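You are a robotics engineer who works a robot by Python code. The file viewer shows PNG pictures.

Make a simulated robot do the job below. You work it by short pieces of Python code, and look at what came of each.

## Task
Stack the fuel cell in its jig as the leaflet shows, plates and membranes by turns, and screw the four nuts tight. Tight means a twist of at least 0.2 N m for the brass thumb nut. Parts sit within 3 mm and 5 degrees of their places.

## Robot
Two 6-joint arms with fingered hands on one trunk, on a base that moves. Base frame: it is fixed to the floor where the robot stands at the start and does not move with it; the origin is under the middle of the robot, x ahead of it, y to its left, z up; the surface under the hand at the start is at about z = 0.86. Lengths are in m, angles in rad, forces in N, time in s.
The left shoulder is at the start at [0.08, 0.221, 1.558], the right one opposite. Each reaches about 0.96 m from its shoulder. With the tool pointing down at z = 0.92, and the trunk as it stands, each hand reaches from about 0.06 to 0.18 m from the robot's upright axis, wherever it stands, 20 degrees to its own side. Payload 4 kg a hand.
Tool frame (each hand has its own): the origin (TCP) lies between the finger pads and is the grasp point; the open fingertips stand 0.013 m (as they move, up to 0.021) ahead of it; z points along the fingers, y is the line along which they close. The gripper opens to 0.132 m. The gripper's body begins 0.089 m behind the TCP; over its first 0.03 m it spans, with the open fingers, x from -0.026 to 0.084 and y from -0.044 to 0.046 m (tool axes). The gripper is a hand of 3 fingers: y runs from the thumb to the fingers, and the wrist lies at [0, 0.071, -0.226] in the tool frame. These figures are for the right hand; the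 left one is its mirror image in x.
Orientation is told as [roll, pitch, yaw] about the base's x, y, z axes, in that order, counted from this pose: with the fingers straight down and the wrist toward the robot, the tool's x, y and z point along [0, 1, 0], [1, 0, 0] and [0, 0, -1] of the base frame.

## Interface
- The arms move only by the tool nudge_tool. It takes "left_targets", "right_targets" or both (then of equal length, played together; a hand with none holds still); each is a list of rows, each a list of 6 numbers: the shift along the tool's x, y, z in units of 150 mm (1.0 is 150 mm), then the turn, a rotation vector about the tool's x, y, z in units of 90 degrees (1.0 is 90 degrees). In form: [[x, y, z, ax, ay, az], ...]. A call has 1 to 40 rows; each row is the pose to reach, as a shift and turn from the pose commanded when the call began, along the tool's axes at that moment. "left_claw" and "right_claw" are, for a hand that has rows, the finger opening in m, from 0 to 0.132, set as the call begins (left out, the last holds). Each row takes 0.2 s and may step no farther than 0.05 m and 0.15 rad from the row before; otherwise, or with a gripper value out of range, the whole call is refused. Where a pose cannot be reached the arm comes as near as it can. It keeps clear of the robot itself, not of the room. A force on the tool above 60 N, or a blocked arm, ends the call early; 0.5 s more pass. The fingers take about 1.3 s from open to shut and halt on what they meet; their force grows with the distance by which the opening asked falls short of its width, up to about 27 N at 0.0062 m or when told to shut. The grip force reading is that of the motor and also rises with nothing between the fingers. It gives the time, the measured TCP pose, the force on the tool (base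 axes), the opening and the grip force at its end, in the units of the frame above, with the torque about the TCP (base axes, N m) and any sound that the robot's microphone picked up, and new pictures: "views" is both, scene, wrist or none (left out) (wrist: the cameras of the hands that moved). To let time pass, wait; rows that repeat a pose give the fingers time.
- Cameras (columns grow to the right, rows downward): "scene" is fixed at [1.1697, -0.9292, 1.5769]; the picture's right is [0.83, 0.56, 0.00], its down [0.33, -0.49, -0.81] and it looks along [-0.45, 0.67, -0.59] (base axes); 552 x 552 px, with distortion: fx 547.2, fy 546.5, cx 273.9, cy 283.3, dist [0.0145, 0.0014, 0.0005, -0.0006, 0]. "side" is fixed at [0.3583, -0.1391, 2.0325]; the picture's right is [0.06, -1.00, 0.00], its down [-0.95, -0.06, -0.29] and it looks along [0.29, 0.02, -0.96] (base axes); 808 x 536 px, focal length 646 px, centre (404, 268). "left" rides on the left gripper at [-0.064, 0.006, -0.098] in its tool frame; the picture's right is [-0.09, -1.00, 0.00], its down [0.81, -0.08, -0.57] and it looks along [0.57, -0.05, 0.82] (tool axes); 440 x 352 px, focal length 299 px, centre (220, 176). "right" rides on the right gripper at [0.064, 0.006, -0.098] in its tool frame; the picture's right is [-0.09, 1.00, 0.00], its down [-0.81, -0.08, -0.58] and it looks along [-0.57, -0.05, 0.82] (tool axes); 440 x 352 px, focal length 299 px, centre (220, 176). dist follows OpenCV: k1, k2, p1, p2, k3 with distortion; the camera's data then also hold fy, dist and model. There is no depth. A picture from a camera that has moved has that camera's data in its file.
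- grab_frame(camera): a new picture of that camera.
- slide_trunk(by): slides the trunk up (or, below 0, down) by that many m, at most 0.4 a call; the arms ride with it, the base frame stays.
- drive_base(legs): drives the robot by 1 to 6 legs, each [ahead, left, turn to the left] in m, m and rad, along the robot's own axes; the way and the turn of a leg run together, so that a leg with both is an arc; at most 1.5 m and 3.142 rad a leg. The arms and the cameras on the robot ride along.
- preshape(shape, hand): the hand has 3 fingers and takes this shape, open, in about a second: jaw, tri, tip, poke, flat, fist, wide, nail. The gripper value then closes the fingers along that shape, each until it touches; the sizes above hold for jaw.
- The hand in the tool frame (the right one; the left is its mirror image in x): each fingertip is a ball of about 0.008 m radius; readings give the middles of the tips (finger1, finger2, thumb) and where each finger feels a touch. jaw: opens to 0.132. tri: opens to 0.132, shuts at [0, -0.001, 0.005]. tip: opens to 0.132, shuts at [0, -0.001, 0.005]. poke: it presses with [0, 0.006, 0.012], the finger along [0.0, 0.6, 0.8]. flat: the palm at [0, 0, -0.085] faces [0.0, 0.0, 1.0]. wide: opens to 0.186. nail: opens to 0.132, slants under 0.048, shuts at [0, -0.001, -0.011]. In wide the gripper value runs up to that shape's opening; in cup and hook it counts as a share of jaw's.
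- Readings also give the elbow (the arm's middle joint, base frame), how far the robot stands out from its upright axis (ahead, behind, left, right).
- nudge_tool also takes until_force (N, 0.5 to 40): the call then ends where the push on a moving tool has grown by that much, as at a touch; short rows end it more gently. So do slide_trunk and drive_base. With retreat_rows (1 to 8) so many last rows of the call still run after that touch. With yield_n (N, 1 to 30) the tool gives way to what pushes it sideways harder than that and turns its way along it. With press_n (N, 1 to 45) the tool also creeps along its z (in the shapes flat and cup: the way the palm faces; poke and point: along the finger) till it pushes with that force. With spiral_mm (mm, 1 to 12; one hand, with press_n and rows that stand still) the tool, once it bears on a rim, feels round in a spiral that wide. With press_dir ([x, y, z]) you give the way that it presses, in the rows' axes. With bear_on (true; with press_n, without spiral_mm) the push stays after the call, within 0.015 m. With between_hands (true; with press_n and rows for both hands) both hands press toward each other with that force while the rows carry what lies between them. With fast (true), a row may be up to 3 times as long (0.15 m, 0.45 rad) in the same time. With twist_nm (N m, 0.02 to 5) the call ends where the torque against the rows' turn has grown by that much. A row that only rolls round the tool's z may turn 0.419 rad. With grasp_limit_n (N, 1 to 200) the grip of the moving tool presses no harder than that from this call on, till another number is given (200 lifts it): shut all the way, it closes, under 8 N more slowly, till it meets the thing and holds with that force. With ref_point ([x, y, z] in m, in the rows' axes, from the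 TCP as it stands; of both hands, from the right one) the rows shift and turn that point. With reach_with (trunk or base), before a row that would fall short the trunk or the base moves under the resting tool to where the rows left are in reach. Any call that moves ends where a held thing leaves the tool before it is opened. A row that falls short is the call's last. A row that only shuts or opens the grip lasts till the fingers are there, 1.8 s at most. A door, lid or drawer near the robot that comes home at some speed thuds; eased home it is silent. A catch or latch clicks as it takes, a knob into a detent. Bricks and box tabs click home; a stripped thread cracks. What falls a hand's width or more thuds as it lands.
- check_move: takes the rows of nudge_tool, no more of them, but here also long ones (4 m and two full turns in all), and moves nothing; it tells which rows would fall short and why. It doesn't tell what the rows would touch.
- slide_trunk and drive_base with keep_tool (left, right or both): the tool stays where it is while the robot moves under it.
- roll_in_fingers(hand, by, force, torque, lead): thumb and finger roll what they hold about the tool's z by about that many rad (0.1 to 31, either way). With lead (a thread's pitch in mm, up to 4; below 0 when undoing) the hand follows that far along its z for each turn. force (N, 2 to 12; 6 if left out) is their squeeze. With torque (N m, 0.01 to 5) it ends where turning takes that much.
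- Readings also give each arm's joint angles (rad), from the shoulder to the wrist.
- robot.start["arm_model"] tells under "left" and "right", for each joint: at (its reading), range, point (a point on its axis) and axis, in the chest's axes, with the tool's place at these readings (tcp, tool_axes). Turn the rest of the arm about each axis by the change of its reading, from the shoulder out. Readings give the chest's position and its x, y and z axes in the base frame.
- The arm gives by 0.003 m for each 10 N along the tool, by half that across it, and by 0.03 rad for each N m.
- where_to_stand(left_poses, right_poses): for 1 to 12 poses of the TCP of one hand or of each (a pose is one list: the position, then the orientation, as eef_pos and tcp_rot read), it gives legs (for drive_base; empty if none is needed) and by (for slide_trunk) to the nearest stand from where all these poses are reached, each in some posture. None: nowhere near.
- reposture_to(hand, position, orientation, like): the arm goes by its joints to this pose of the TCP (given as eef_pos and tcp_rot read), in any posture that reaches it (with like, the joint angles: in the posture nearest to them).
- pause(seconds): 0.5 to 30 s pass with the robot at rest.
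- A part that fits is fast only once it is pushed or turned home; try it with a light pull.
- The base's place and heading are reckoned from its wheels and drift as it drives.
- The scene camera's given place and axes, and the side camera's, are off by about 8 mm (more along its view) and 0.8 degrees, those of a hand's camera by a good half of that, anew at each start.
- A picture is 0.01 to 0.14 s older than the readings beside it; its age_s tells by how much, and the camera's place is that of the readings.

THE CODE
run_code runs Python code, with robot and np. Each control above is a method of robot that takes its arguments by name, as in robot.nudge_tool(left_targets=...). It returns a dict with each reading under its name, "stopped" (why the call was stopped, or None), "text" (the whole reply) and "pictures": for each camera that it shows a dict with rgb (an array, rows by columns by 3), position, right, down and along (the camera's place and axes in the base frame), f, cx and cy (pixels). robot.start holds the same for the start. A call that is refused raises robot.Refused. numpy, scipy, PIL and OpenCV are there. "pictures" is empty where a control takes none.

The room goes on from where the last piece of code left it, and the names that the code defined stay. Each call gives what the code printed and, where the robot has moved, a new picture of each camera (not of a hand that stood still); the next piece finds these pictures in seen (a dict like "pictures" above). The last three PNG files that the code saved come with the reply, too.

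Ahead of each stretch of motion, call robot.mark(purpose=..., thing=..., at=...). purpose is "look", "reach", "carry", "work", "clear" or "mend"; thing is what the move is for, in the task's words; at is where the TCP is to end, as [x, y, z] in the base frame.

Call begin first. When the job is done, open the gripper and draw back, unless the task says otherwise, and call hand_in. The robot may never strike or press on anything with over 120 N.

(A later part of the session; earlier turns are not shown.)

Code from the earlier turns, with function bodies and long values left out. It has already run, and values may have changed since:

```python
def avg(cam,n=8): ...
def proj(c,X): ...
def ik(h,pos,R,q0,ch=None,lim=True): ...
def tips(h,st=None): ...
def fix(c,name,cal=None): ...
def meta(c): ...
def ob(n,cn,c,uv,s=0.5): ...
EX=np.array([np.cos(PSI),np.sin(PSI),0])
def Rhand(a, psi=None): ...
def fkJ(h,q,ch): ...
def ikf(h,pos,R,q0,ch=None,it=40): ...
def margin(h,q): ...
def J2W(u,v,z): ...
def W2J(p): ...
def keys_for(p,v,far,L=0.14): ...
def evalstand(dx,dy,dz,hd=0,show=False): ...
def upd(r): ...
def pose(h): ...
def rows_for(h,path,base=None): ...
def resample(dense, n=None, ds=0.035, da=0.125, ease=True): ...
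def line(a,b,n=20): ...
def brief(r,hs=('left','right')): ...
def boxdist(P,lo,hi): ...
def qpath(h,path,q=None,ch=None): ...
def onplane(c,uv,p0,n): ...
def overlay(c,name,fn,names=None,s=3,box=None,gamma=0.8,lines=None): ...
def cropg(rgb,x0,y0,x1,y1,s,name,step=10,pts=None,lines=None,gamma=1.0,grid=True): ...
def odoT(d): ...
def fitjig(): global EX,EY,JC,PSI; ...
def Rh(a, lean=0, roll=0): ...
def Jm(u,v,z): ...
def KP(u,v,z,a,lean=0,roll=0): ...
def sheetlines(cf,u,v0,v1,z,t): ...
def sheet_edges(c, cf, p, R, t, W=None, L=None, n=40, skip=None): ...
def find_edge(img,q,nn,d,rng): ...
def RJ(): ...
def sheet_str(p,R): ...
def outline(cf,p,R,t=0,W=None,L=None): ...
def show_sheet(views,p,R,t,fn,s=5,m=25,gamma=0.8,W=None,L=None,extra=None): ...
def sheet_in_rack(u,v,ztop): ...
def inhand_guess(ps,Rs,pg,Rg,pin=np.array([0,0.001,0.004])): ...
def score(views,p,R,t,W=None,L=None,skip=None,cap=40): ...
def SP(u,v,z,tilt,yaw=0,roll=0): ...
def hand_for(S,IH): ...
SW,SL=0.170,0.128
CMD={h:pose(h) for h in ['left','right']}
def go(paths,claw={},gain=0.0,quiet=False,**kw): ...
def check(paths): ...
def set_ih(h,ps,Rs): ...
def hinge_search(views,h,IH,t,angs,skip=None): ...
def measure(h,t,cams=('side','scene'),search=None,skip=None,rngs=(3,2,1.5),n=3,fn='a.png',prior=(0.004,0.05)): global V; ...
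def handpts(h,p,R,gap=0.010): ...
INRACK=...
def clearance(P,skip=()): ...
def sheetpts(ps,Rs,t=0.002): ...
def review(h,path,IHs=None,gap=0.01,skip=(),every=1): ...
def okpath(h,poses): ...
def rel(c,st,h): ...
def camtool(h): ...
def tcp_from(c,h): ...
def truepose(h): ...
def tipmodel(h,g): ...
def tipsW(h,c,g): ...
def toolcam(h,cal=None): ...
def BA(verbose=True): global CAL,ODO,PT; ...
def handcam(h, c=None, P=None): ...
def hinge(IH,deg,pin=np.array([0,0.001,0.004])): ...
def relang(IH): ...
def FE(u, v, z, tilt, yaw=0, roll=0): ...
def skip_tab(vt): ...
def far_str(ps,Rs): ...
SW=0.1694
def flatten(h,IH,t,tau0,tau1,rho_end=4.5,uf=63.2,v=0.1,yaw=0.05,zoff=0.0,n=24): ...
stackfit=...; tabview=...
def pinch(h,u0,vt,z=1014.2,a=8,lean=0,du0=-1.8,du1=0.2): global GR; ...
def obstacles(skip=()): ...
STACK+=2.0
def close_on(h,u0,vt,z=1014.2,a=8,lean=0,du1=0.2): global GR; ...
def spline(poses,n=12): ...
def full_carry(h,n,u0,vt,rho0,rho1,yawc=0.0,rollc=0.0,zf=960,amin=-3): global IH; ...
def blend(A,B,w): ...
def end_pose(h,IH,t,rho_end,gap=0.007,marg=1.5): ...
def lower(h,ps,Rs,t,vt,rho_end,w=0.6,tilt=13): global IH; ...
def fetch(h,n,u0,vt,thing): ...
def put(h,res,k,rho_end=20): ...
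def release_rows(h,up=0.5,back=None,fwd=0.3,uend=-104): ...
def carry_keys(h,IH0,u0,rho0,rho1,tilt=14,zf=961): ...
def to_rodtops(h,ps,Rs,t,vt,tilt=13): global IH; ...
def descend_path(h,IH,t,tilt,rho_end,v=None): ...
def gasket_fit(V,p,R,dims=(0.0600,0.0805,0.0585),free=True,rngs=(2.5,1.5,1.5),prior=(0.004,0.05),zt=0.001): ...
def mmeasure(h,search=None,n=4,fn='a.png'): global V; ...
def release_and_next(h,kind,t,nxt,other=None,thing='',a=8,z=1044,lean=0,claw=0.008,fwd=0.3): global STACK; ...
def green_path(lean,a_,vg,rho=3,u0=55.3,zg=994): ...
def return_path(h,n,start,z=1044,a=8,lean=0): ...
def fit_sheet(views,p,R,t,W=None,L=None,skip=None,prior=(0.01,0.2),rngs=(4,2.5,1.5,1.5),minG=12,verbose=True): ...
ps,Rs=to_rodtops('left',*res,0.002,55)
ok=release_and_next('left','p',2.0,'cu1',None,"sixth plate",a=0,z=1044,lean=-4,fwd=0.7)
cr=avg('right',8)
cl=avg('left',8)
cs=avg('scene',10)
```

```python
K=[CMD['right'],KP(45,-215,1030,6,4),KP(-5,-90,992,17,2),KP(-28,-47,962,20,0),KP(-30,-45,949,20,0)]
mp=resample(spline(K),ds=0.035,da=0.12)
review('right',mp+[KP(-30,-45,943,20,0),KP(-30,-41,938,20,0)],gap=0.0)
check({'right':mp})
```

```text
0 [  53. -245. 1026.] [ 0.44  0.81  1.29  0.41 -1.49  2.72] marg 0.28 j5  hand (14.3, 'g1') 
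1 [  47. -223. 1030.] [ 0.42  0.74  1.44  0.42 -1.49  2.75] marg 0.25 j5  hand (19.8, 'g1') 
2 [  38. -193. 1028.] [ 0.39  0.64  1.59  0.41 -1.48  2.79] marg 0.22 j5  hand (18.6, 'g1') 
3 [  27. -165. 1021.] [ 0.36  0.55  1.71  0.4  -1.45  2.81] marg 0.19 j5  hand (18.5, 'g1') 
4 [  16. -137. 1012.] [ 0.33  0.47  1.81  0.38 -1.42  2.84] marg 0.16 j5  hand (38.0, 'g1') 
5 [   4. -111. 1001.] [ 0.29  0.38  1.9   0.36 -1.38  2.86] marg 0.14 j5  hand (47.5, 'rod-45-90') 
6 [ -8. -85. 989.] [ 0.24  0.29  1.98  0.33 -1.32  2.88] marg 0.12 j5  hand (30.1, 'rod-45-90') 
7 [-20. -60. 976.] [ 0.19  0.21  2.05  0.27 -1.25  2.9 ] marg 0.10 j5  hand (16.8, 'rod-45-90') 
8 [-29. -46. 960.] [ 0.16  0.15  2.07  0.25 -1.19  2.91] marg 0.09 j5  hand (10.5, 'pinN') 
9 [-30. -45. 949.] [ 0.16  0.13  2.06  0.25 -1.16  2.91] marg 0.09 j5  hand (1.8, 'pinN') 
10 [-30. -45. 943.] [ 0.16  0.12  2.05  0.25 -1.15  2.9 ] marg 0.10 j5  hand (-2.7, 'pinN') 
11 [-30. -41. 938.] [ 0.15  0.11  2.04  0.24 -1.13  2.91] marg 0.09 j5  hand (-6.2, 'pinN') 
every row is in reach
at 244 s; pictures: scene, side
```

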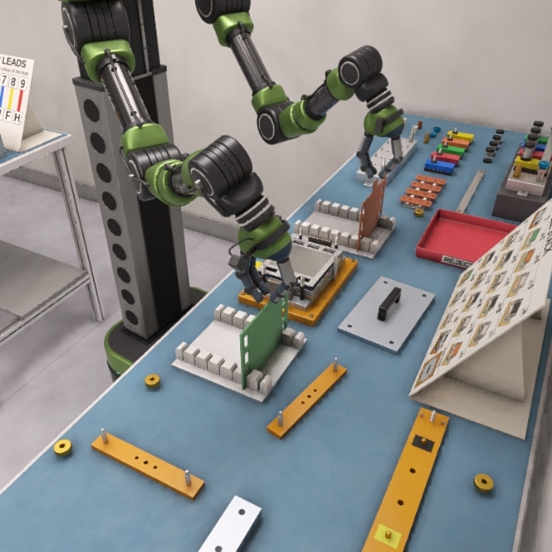

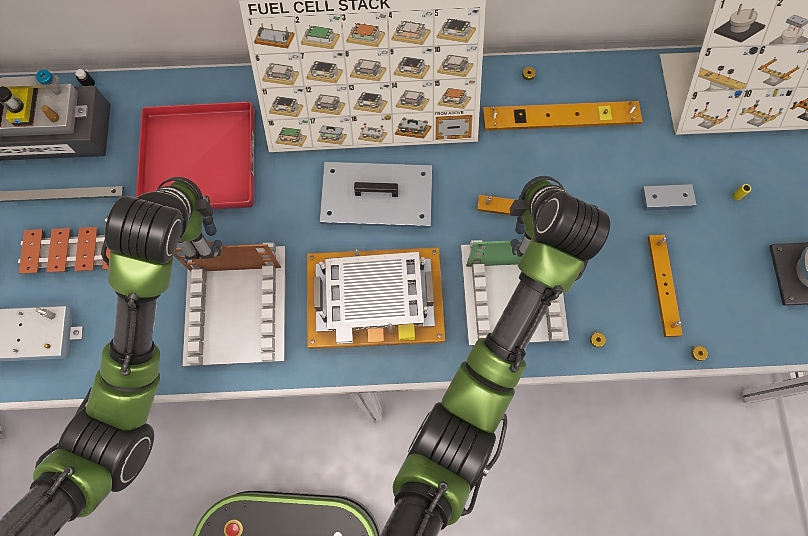

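```python
for u,v,a_ in [(-24,-50,6),(-24,-54,6),(-22,-56,8),(-20,-52,4),(-24,-58,5)]:
    out=[]
    for z,dv in [(943,0),(937,4)]:
        P=KP(u,v+dv,z,a_,0); out.append(clearance(handpts('right',*P,0.0),skip=('stack',)))
    Q=qpath('right',mp+[P]); print(u,v,a_,out,Q[-1].round(2))
```

```text
-24 -50 6 [(9.7, 'pinN'), (4.9, 'pinN')] [ 0.12  0.28  1.91  0.17 -1.4   2.95  0.  ]
-24 -54 6 [(11.5, 'rod-45-90'), (6.2, 'pinN')] [ 0.13  0.28  1.9   0.17 -1.4   2.94  0.  ]
-22 -56 8 [(9.5, 'rod-45-90'), (8.0, 'pinN')] [ 0.14  0.26  1.92  0.19 -1.36  2.93  0.  ]
-20 -52 4 [(13.5, 'rod-45-90'), (9.7, 'pinN')] [ 0.12  0.31  1.87  0.16 -1.43  2.95  0.  ]
-24 -58 5 [(7.5, 'rod-45-90'), (8.9, 'pinN')] [ 0.14  0.29  1.89  0.18 -1.42  2.94  0.  ]
at 244 s; pictures: none, as the robot has not moved
```

```python
K=[CMD['right'],KP(45,-215,1030,3,4),KP(2,-100,994,8,1),KP(-17,-58,964,8,0),KP(-19,-54,950,8,0)]
mp=resample(spline(K),ds=0.035,da=0.12)
print(min(clearance(handpts('right',*x,0.008),skip=('stack',)) for x in mp+[KP(-19,-54,943,8),KP(-19,-50,937,8)]))
if check({'right':mp}):
    robot.mark(purpose="mend",thing="sixth plate",at=list(map(float,Jm(-19,-50,943))))
    r=go({'right':mp})
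    r=go({'right':[KP(-19,-54,z,8) for z in (948,946.5,945,944,943,942)]},until_force=2)
```

```text
(6.8, 'pinN')
every row is in reach
t 246.1 stopped: None
  right J [-20.1 -52.3 951.6] err [-1.1  1.7  1.6] [0.23 0.04 0.16] F [0.3, 0.0, -0.5] M [-0.02, 0.01, 0.04] gap 0.0075 grip 0.0 q [ 0.15  0.28  1.94  0.2  -1.4   2.94]
t 247.7 stopped: stopped in row 5 (right hand): the force on the tool changed by as much as was asked; the commanded pose now lies on the row's line, as far along as the tool got
  right J [-19.8 -52.8 946.1] err [-0.8  1.2  4.1] [0.28 0.04 0.17] F [1.0, -0.6, -0.1] M [0.01, -0.03, -0.01] gap 0.007 grip 0.1 q [ 0.15  0.28  1.93  0.2  -1.39  2.93]
  | stopped in row 5 (right hand): the force on the tool changed by as much as was asked; the commanded pose now lies on the row's line, as far along as the tool got
at 248 s; pictures: scene, right, side
```

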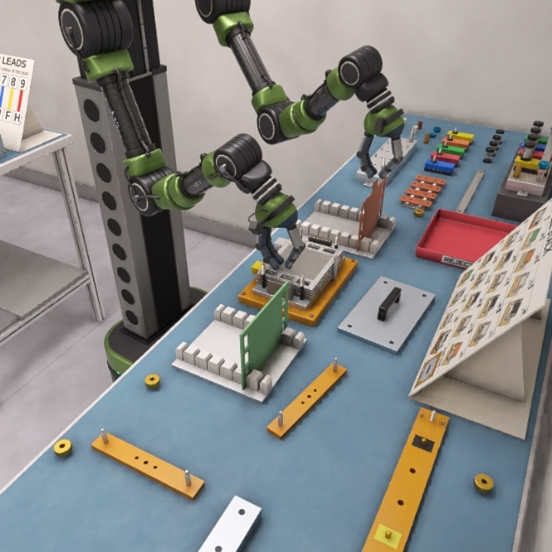

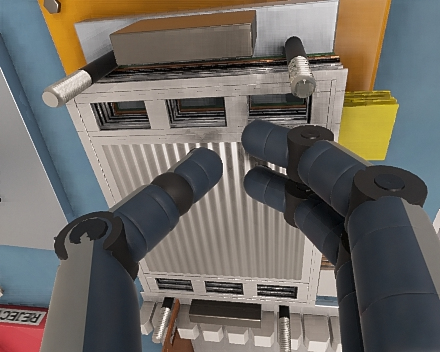

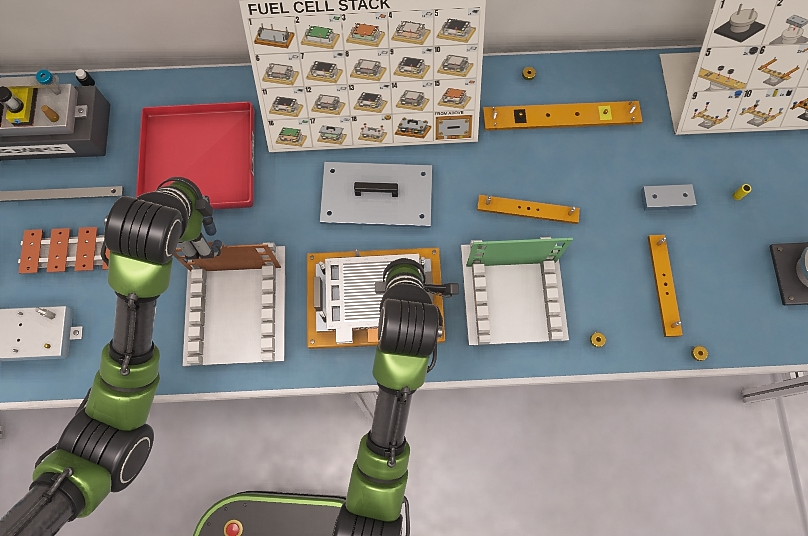

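```python
OCC={'scene':np.array([(250,190),(305,190),(306,250),(296,268),(262,272),(250,250)],np.float32),'side':np.array([(374,255),(460,255),(460,345),(374,345)],np.float32)}
cr=avg('right',6); cf=handcam('right')
def rect(z,roll=0): 
    p,R=SP(0,0,z,0,0.5,roll); return proj(cf,[p+R@np.array([a*SL/2,b*SW/2,0]) for a,b in [(1,1),(1,-1),(-1,-1),(-1,1),(1,1)]])
cropg(cr['rgb'],40,0,400,180,4,'a.png',lines=[(rect(923.2),(255,0,0)),(rect(926.7,-2.86),(0,255,0))],gamma=0.9)
cs=avg('scene',8); cropg(cs['rgb'],245,225,355,315,9,'b.png',gamma=0.8)
V=[('scene',cs),('side',avg('side',4))]
for z,ro in [(922.2,0),(925.7,-2.86)]:
    a,b=fit_sheet(V,*SP(0,0,z,0,0.5,ro),0.002,rngs=(2,1.5),skip=skip_tab(55),prior=(0.003,0.03)); print(sheet_str(a,b))
```

```text
scene [(0, 3, -0.01), (1, 36, -0.02), (2, 26, 0.0), (3, 40, 0.03)]
   side [(0, 5, -0.68), (1, 31, -0.01), (2, 38, 0.0)]
centre [ -0.4   0.2 922.8] yaw 0.70 tilt 0.56 roll -0.56
   scene [(0, 3, 0.03), (1, 36, -0.02), (2, 26, 0.01), (3, 40, 0.04)]
   side [(0, 5, -0.68), (1, 32, -0.02), (2, 38, -0.01)]
centre [ -0.4   0.2 922.8] yaw 0.70 tilt 0.57 roll -0.56
at 248 s; pictures: a.png, b.png
```

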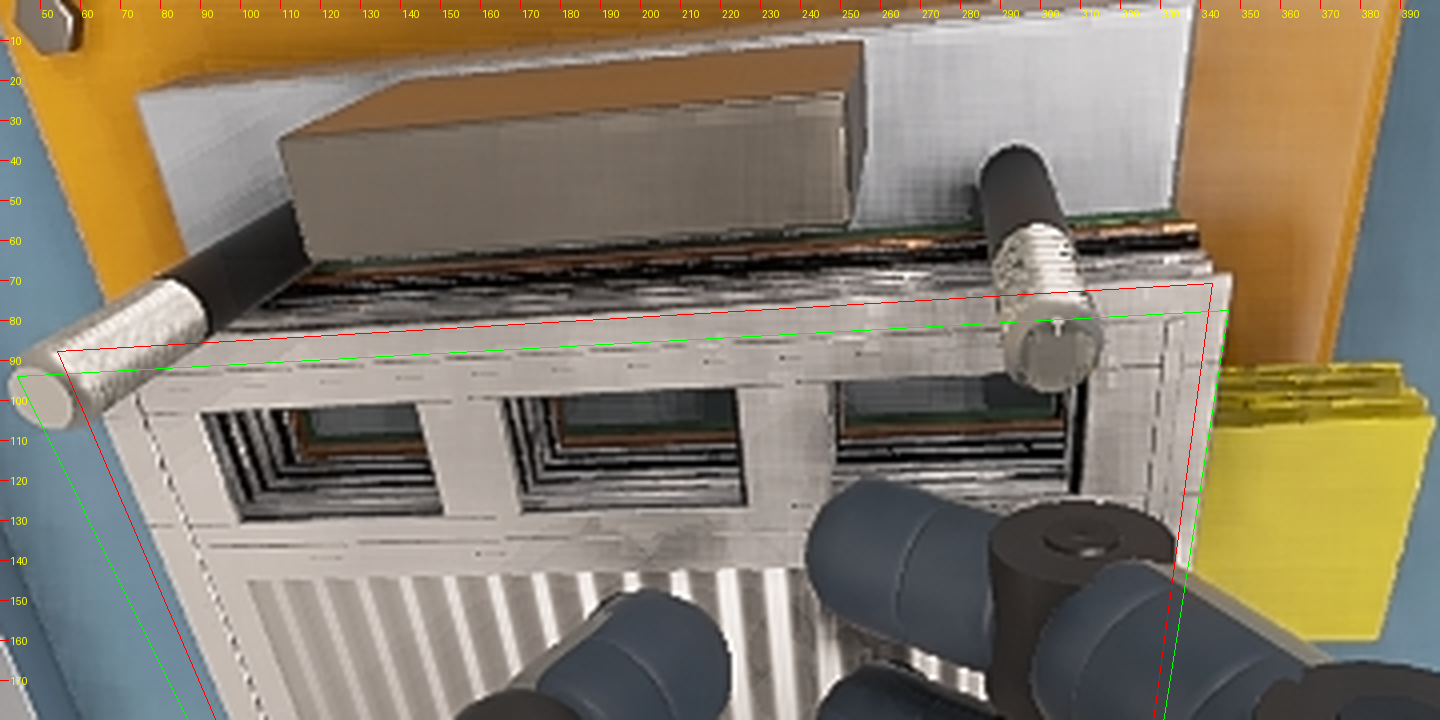

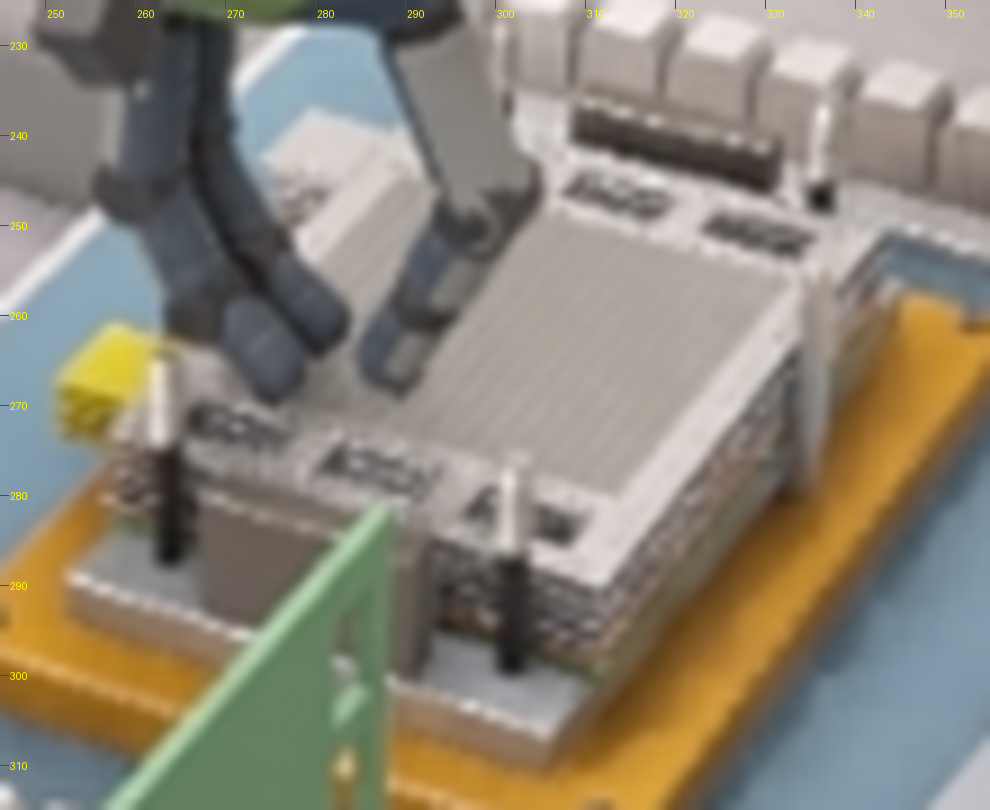

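```python
INRACK['cu1']=66.3
K=[CMD['right'],KP(-17,-58,966,8,0),KP(5,-110,1000,7,1),KP(46,-220,1026,2,4),KP(54,-252,1012,0,5),KP(54.0,-254.5,994,0,5)]
rp=resample(spline(K),ds=0.035,da=0.12)
print([clearance(handpts('right',*x,0.013)) for x in rp])
lp=resample(line(CMD['left'],KP(66.3,260.3,1014,0,-4)),n=6); lp=[CMD['left']]*(len(rp)-6)+lp
if check({'right':rp,'left':lp}):
    robot.mark(purpose="reach",thing="second copper sheet's tab",at=list(map(float,Jm(66.3,260.3,1014))))
    r=go({'right':rp,'left':lp},claw={'right':0.013})
    OCC={'scene':np.array([(220,190),(290,190),(292,270),(300,298),(293,313),(270,323),(220,320)],np.float32)}
    stackfit(0.002,55); tabview('left','cu1','b.png')
```

```text
[(11.5, 'rod-45-90'), (15.1, 'rod-45-90'), (33.6, 'rod-45-90'), (49.1, 'rod45-90'), (23.2, 'g1'), (11.2, 'g1'), (15.3, 'g1'), (14.0, 'g1'), (4.5, 'g1'), (4.5, 'g1')]
every row is in reach
t 250.7 stopped: None
  right J [  55.6 -254.3  997.1] err [1.6 0.2 3.1] [-0.19 -0.17 -0.16] F [0.9, 0.2, 0.3] M [0.0, -0.02, -0.02] gap 0.0115 grip 0.1 q [ 0.45  0.81  1.22  0.41 -1.44  2.69]
  left J [  68.5  258.2 1014.9] err [ 2.2 -2.1  0.9] [ 0.1  -0.11  0.18] F [0.0, 0.5, 0.2] M [-0.05, -0.02, 0.0] gap 0.0085 grip 0.1 q [-0.32  0.62  1.63 -0.22 -1.57 -2.77]
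   side [(0, 27, -0.3), (1, 40, -0.07), (2, 38, -0.0), (3, 40, -0.03)]
   scene [(1, 36, -0.1), (2, 35, -0.05), (3, 9, 0.32)]
laid centre [ -0.5   0.3 921.9] yaw 0.56 tilt -0.33 roll -0.18
at 251 s; pictures: scene, right, left, side, a.png, b.png
```

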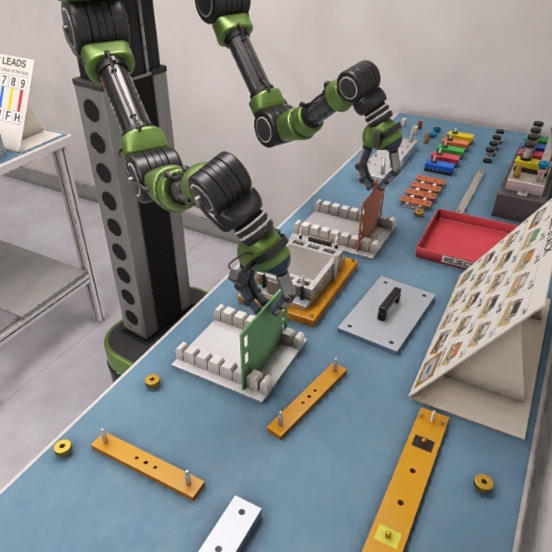

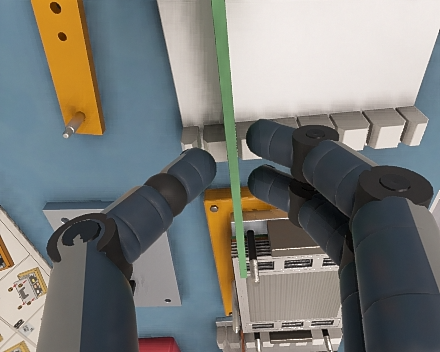

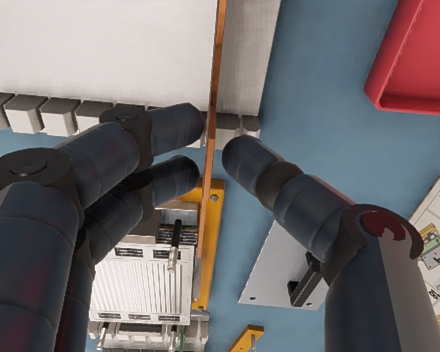

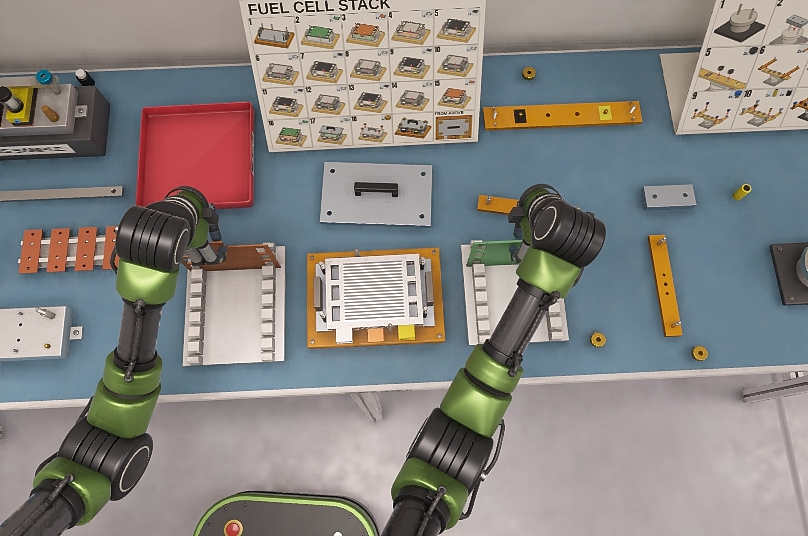

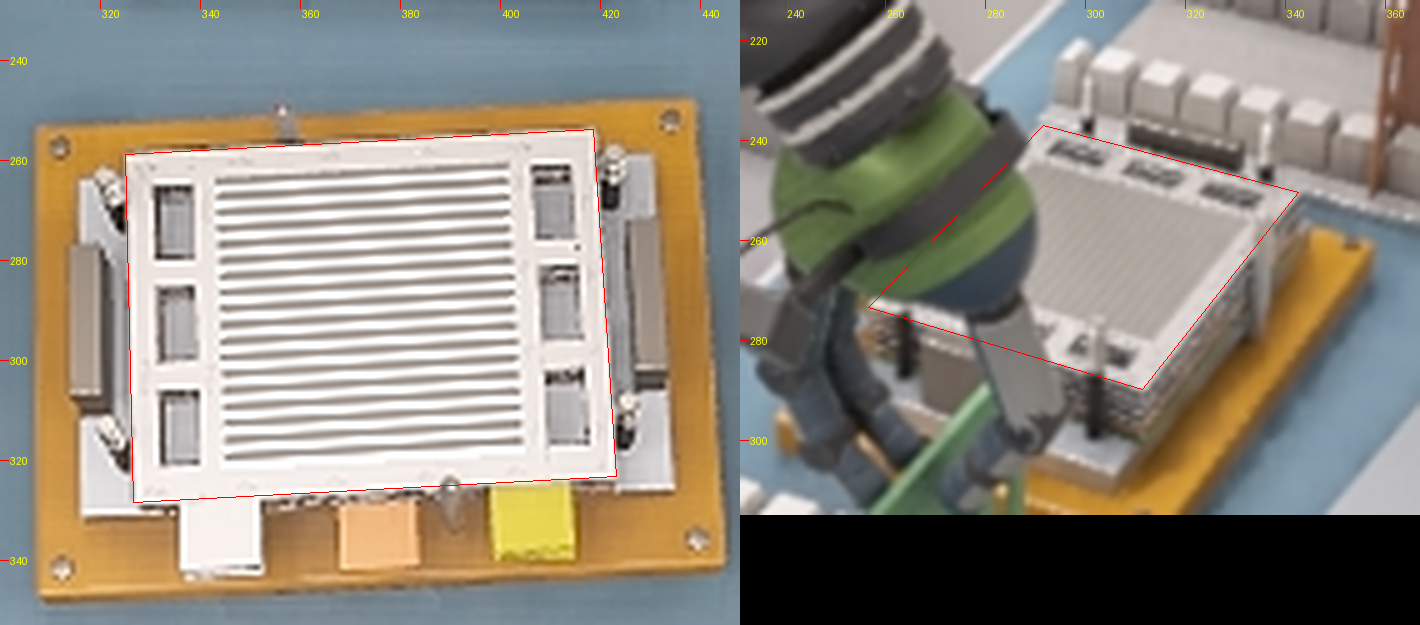

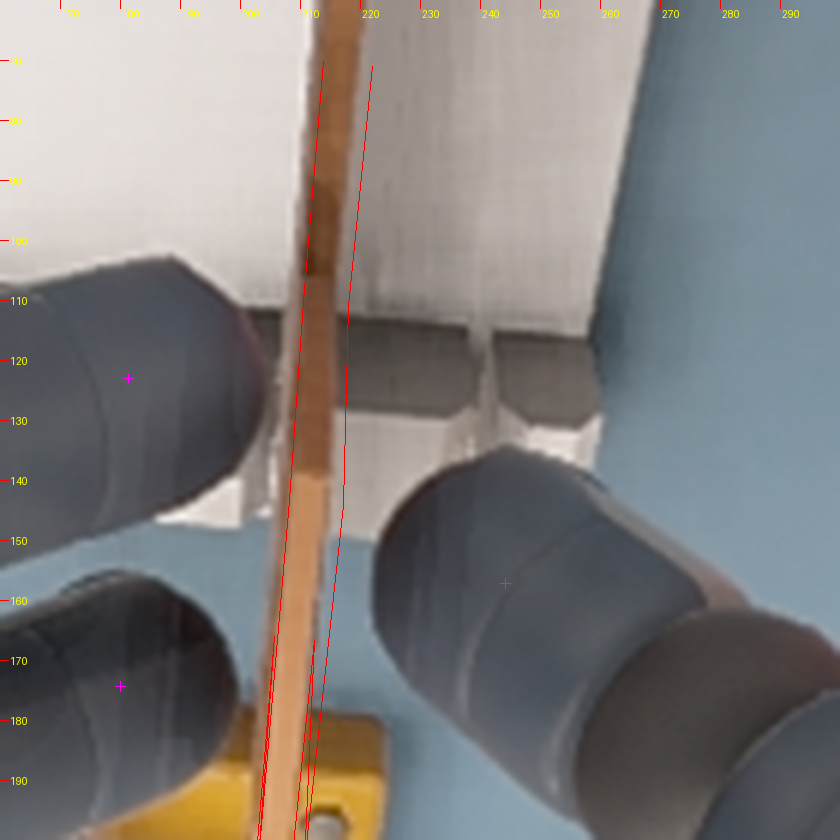

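```python
def rho_cu(tau): return 5-55*np.cos(np.radians(tau))
G=KP(66.2,260.7,1014,0,-4)
IH0=inhand_guess(*sheet_in_rack(66.2,260.7,998.0),*G); print('rel',relang(IH0))
def cu_path(G,IH0):
    K=[G,KP(66.2,260.7,1022,-1,-4),KP(66.2,260.7,1041,-3,-4),KP(64,259,1066,-2,-4)]
    F=[(64,215,964,85),(52,110,968,74),(34,22,965,66),(29,0,957,64)]
    K+=[hand_for(FE(*f),hinge(IH0,rho_cu(f[3])-relang(IH0))) for f in F]
    D=spline(K); a=[D[6],D[12],D[19],D[27],D[36]]; b=resample(D[36:],ds=0.028,da=0.09,ease=False)
    last=b[-1]; b=b[:-1]+resample(line(b[-2],last),n=3,ease=False)[1:]
    return a+b
cp=cu_path(G,IH0)
for p,R in cp:
    best=None
    for rho in np.arange(-30,8,0.5):
        I=hinge(IH0,rho-relang(IH0)); Rs_=R@I[1]; tau=np.degrees(np.arctan2(-Rs_[2,0],Rs_[:,0]@EX)); e=abs(rho-rho_cu(tau))
        if best is None or e<best[0]: best=(e,I,tau,rho)
    _,I,tau,rho=best
    print((W2J(p)*1000).round(0),'tau %.0f rho %.0f'%(tau,rho),far_str(p+R@I[0],R@I[1]),clearance(sheetpts(p+R@I[0],R@I[1],0.003),skip=('cu1','cu1tab')))
print(qpath('left',cp)[::3].round(2)); check({'left':cp})
```

```text
rel -5.521780365144819e-16
[  66.  261. 1018.] tau 87 rho 3 [ 71.3 260.7 873.9] (-1.5, 'rackL')
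[  66.  261. 1022.] tau 88 rho 3 [ 70.  260.7 878.1] (-1.5, 'rackL')
[  66.  261. 1033.] tau 89 rho 4 [ 67.6 260.7 888.7] (-1.5, 'rackL')
[  66.  261. 1047.] tau 89 rho 4 [ 67.4 260.6 903.2] (7.7, 'rackL')
[  64.  259. 1066.] tau 89 rho 4 [ 66.5 259.  922.1] (26.6, 'rackL')
[  60.  246. 1089.] tau 87 rho 2 [ 65.9 245.6 945.6] (50.1, 'rackL')
[  55.  224. 1106.] tau 86 rho 1 [ 64.8 223.9 961.9] (47.3, 'rod4590')
[  47.  198. 1108.] tau 83 rho -2 [ 62.3 197.8 964.3] (24.3, 'rod4590')
[  38.  173. 1107.] tau 81 rho -4 [ 59.9 173.1 965. ] (14.6, 'rod4590')
[  28.  149. 1107.] tau 78 rho -6 [ 57.1 149.2 965.9] (13.7, 'rod4590')
[  18.  125. 1107.] tau 76 rho -9 [ 53.7 124.7 967.1] (13.4, 'rod4590')
[   8.   99. 1106.] tau 73 rho -11 [ 50.4  99.1 968.5] (14.0, 'rod4590')
[  -3.   74. 1104.] tau 71 rho -14 [ 44.7  73.6 968.3] (13.8, 'rod4590')
[ -13.   48. 1101.] tau 69 rho -16 [ 39.4  48.3 967.3] (12.9, 'rod4590')
[ -24.   23. 1097.] tau 66 rho -18 [ 33.8  23.3 964.9] (12.5, 'rod4590')
[ -31.    8. 1090.] tau 65 rho -18 [ 30.8   7.8 959.7] (10.7, 'rod4590')
[ -34.    0. 1086.] tau 64 rho -19 [ 29.2   0.  957.1] (11.0, 'rod45-90')
[[-0.3   0.63  1.61 -0.21 -1.58 -2.78  0.  ]
 [-0.3   0.7   1.6  -0.19 -1.67 -2.79  0.  ]
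 [-0.39  0.75  1.68 -0.28 -1.71 -2.77  0.  ]
 [-0.59  0.65  1.77 -0.54 -1.52 -2.66  0.  ]
 [-0.8   0.59  1.74 -0.85 -1.32 -2.46  0.  ]
 [-0.96  0.57  1.59 -1.16 -1.19 -2.21  0.  ]]
every row is in reach
at 251 s; pictures: scene, side
```

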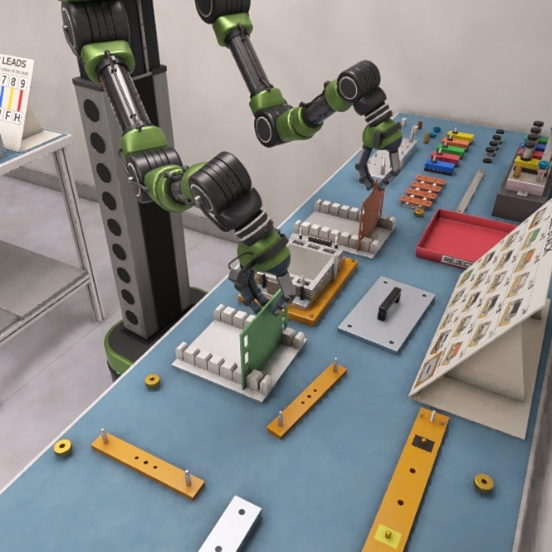

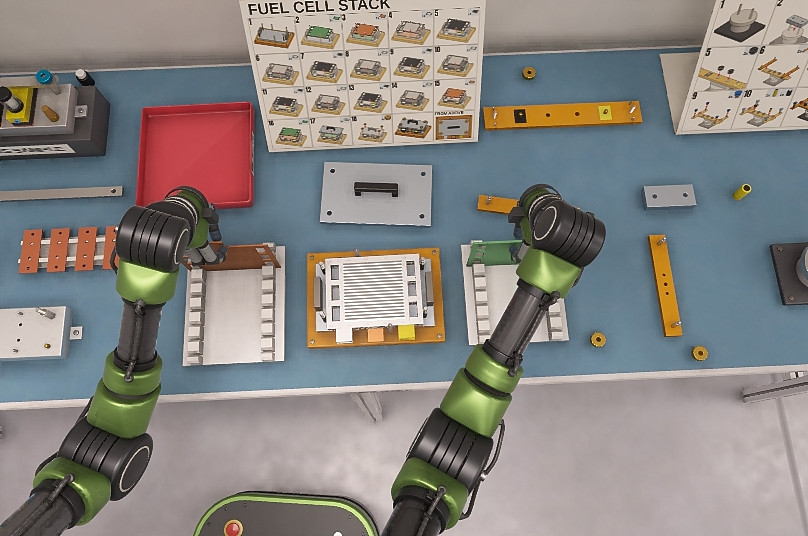

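```python
r=go({'left':[G]*3},claw={'left':0.0}); GR=CMD['left']
if len(r.get('left_touch',[]))==3 and r['left_grip_force']>22:
    INRACK.pop('cu1',None)
    robot.mark(purpose="carry",thing="second copper sheet",at=list(map(float,Jm(-80,0,STACK+8))))
    r=go({'left':cp+[cp[-1]]})
    IH=hinge(IH0,-19)
    OCC['side']=np.array([(0,0),(1,0),(1,1)],np.float32)
    ps,Rs=measure('left',0.003,search=np.arange(-8,8.1,0.5),skip=skip_tab(0),rngs=(4,3,2,1.5),n=5); print(far_str(ps,Rs),relang(set_ih('left',ps,Rs)))
```

```text
t 252.4 stopped: None
  left J [  67.1  258.1 1012.5] err [ 0.9 -2.6 -1.5] [ 0.1  -0.06  0.18] F [-0.2, -0.5, -1.1] M [-0.01, 0.06, 0.0] gap 0.0017 grip 26.6 q [-0.32  0.62  1.63 -0.22 -1.57 -2.77]
  | left_touch: [[-0.0106, 0.0005, 0.0048], [0.0124, 0.0012, 0.004], [0.0, -0.0016, 0.0038]]
t 257.1 stopped: None
  left J [ -32.9   -2.2 1088.2] err [ 1.6 -2.3  1.8] [ 0.2  -0.26  0.13] F [-0.4, -0.2, -3.8] M [-0.04, 0.23, 0.01] gap 0.0015 grip 27.0 q [-0.98  0.58  1.56 -1.21 -1.19 -2.17]
  | left_touch: [[-0.0118, 0.0016, 0.0056], [0.0117, 0.001, 0.005], [0.0006, -0.0027, 0.0015]]
expected centre [   1.1    0.  1014.6] yaw 0.00 tilt 63.89 roll -0.01
hinge angle 4.5
   side [(0, 20, 0.06), (1, 36, 0.13), (2, 40, -0.07), (3, 23, -0.36)]
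   scene [(0, 14, -0.0), (1, 39, 0.01), (2, 40, 0.04), (3, 13, 0.13)]
fit      centre [   8.3   -0.6 1019. ] yaw 0.92 tilt 61.81 roll 0.72
[ 38.6  -0.2 962.6] -16.91241893674693
at 257 s; pictures: scene, left, side, a.png
```

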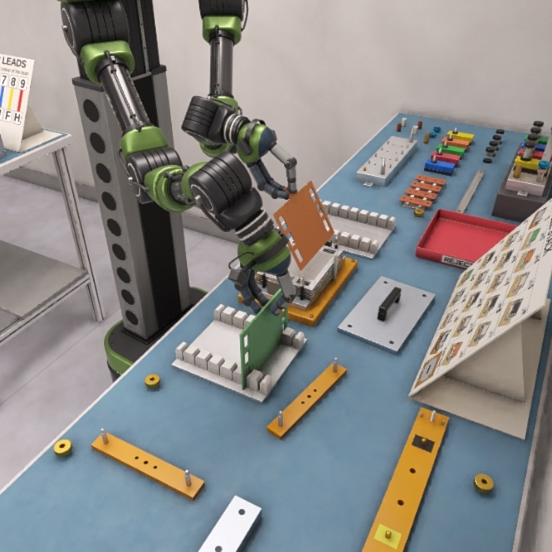

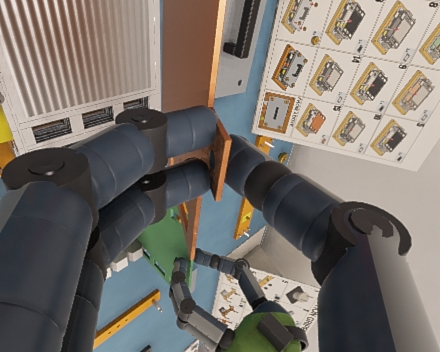

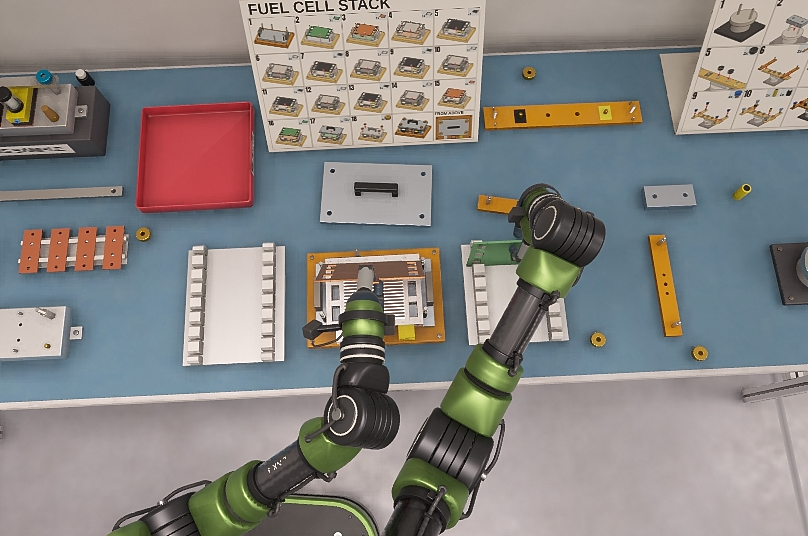

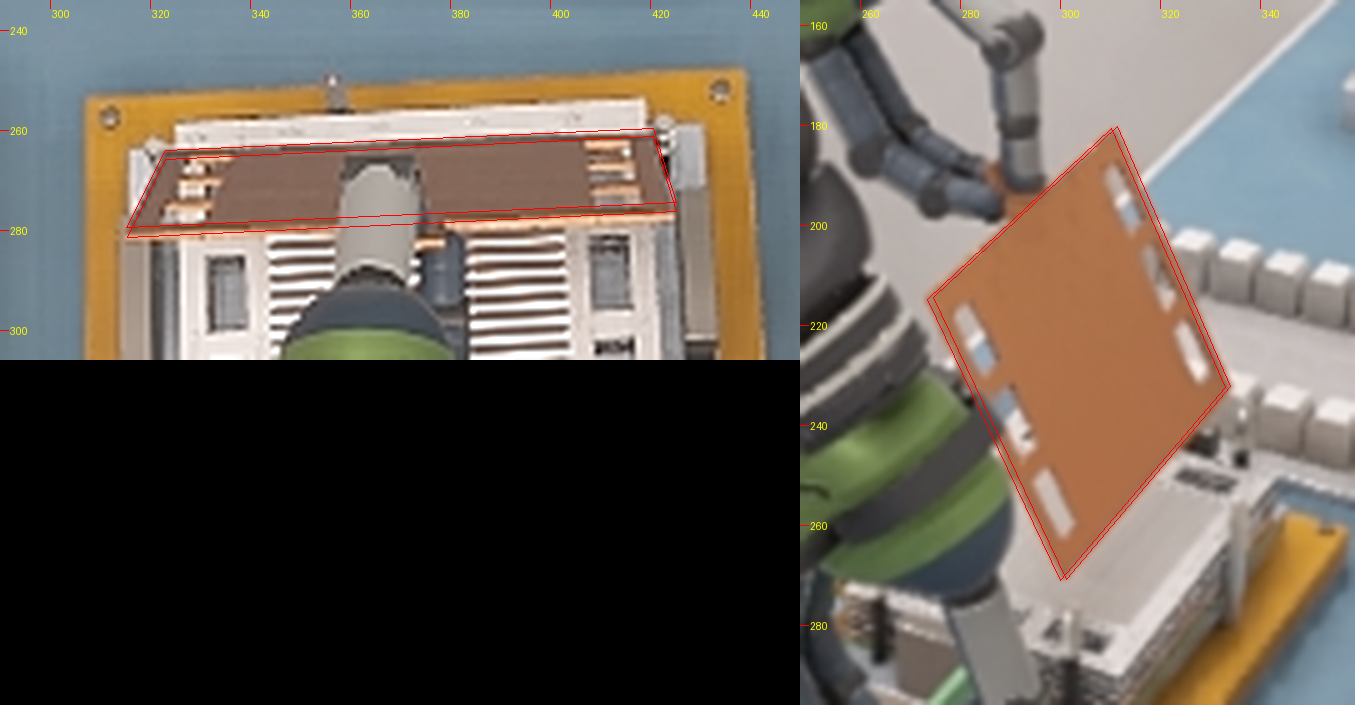

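```python
IH=set_ih('left',ps,Rs)
tg=hand_for(FE(34,0.0,STACK+10,62,0.15),IH)
r=go({'left':resample(spline([CMD['left'],hand_for(FE(34,0,950,62,0.15),IH),tg]),n=5)+[tg]})
ps,Rs=measure('left',0.003,search=np.arange(-3,3.1,0.5),skip=skip_tab(0),rngs=(3,2,1.5),n=5); print(far_str(ps,Rs),relang(set_ih('left',ps,Rs)))
```

```text
t 259.0 stopped: None
  left J [ -36.5   -0.3 1057.9] err [ 2.1 -1.4  0.6] [ 0.18 -0.24  0.36] F [-0.5, -0.3, -4.3] M [0.0, 0.17, 0.03] gap 0.0015 grip 26.6 q [-0.99  0.54  1.54 -1.23 -1.18 -2.1 ]
  | left_touch: [[-0.0107, 0.0014, 0.0054], [0.0124, 0.0006, 0.0061], [0.0, -0.0028, 0.0009]]
expected centre [  4.   -0.1 989.7] yaw 0.15 tilt 62.00 roll 0.00
hinge angle 0.5
   side [(0, 15, 0.14), (1, 20, -0.65), (2, 34, 0.08), (3, 38, 0.12)]
   scene [(0, 13, 0.03), (1, 33, 0.03), (2, 38, 0.02), (3, 9, 0.0)]
fit      centre [  3.5   1.3 989.5] yaw -0.77 tilt 60.93 roll -0.77
[ 34.6   0.9 933.6] -15.847176278908279
at 259 s; pictures: scene, left, side, a.png
```

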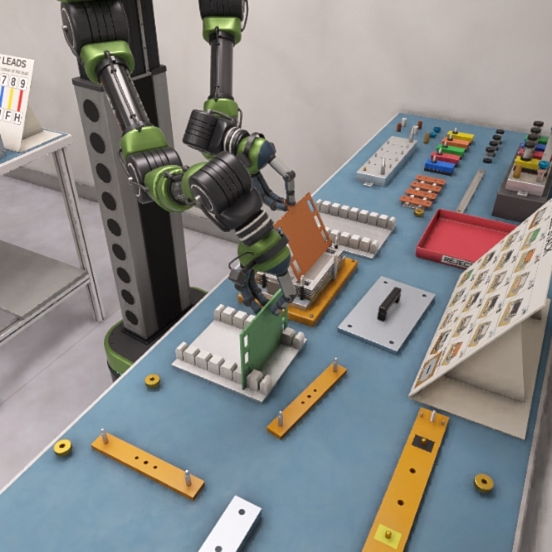

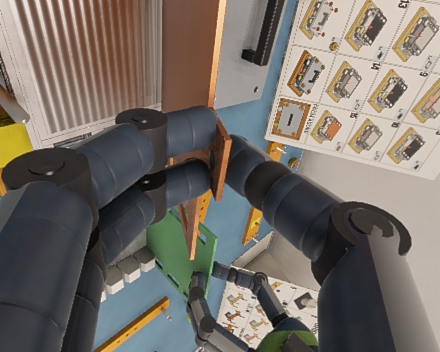

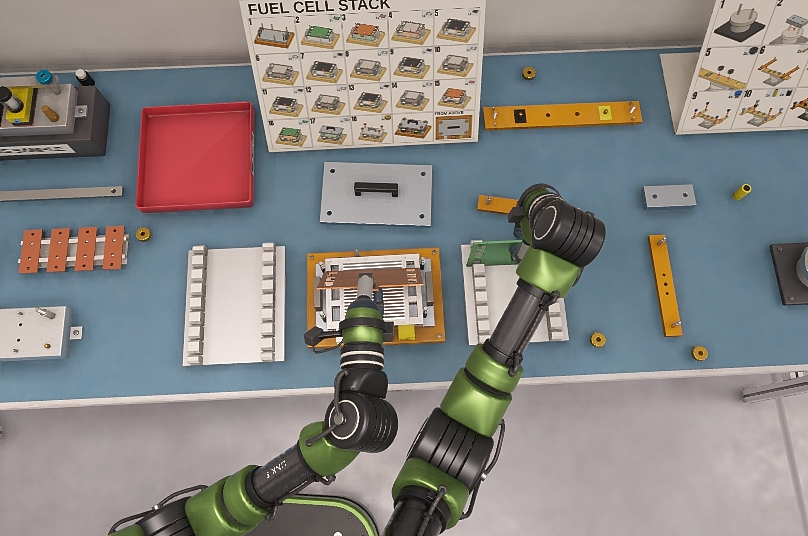

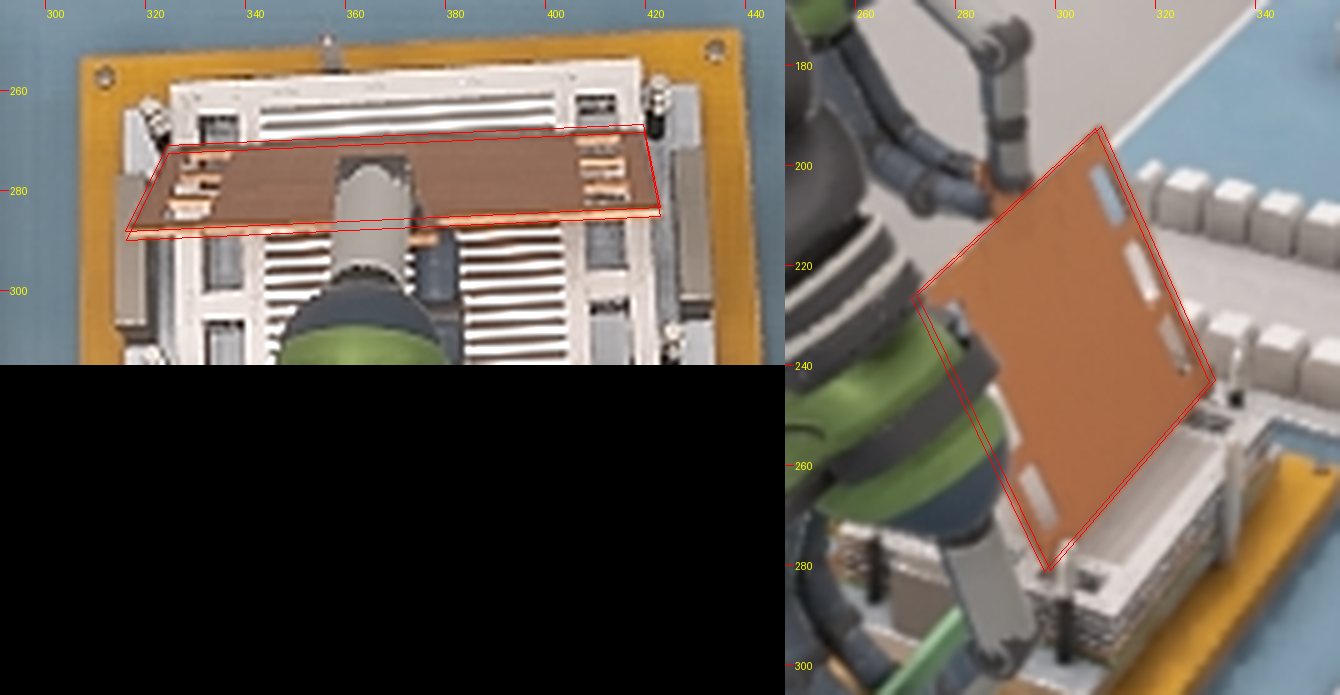

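```python
IH=blend(IH,set_ih('left',ps,Rs),0.75)
m1=hand_for(FE(37,0.0,STACK+9,61.5,0.1),IH); tg=hand_for(FE(60.5,0.0,STACK+4.5,61,0.1),IH)
r=go({'left':[m1]+resample(line(m1,tg),n=4,ease=False)+[tg]},until_force=6)
ps,Rs=measure('left',0.003,search=np.arange(-6,3.1,0.5),skip=skip_tab(0),rngs=(3,2,1.5),n=5); print(far_str(ps,Rs),relang(set_ih('left',ps,Rs)))
```

```text
t 260.5 stopped: None
  left J [ -11.5   -0.7 1052.2] err [ 1.5 -0.4  1. ] [-0.23 -0.04  0.16] F [-0.1, 0.4, -5.0] M [-0.02, 0.2, -0.01] gap 0.0015 grip 26.9 q [-0.95  0.56  1.47 -1.23 -1.13 -2.07]
  | left_touch: [[-0.0119, 0.0007, 0.006], [0.0119, 0.0008, 0.0066], [-0.0006, -0.0027, 0.0007]]
expected centre [ 29.5  -0.1 983.7] yaw 0.10 tilt 61.00 roll 0.00
hinge angle 0.5
   side [(0, 18, 0.2), (1, 32, 0.09), (2, 35, -0.03), (3, 36, -0.04)]
   scene [(0, 20, -0.26), (1, 36, -0.17), (2, 36, 0.22), (3, 24, 0.08)]
fit      centre [ 29.7  -0.7 983.7] yaw 0.87 tilt 62.52 roll 0.61
[ 59.3  -0.2 927. ] -17.641861714165852
at 261 s; pictures: scene, left, side, a.png
```

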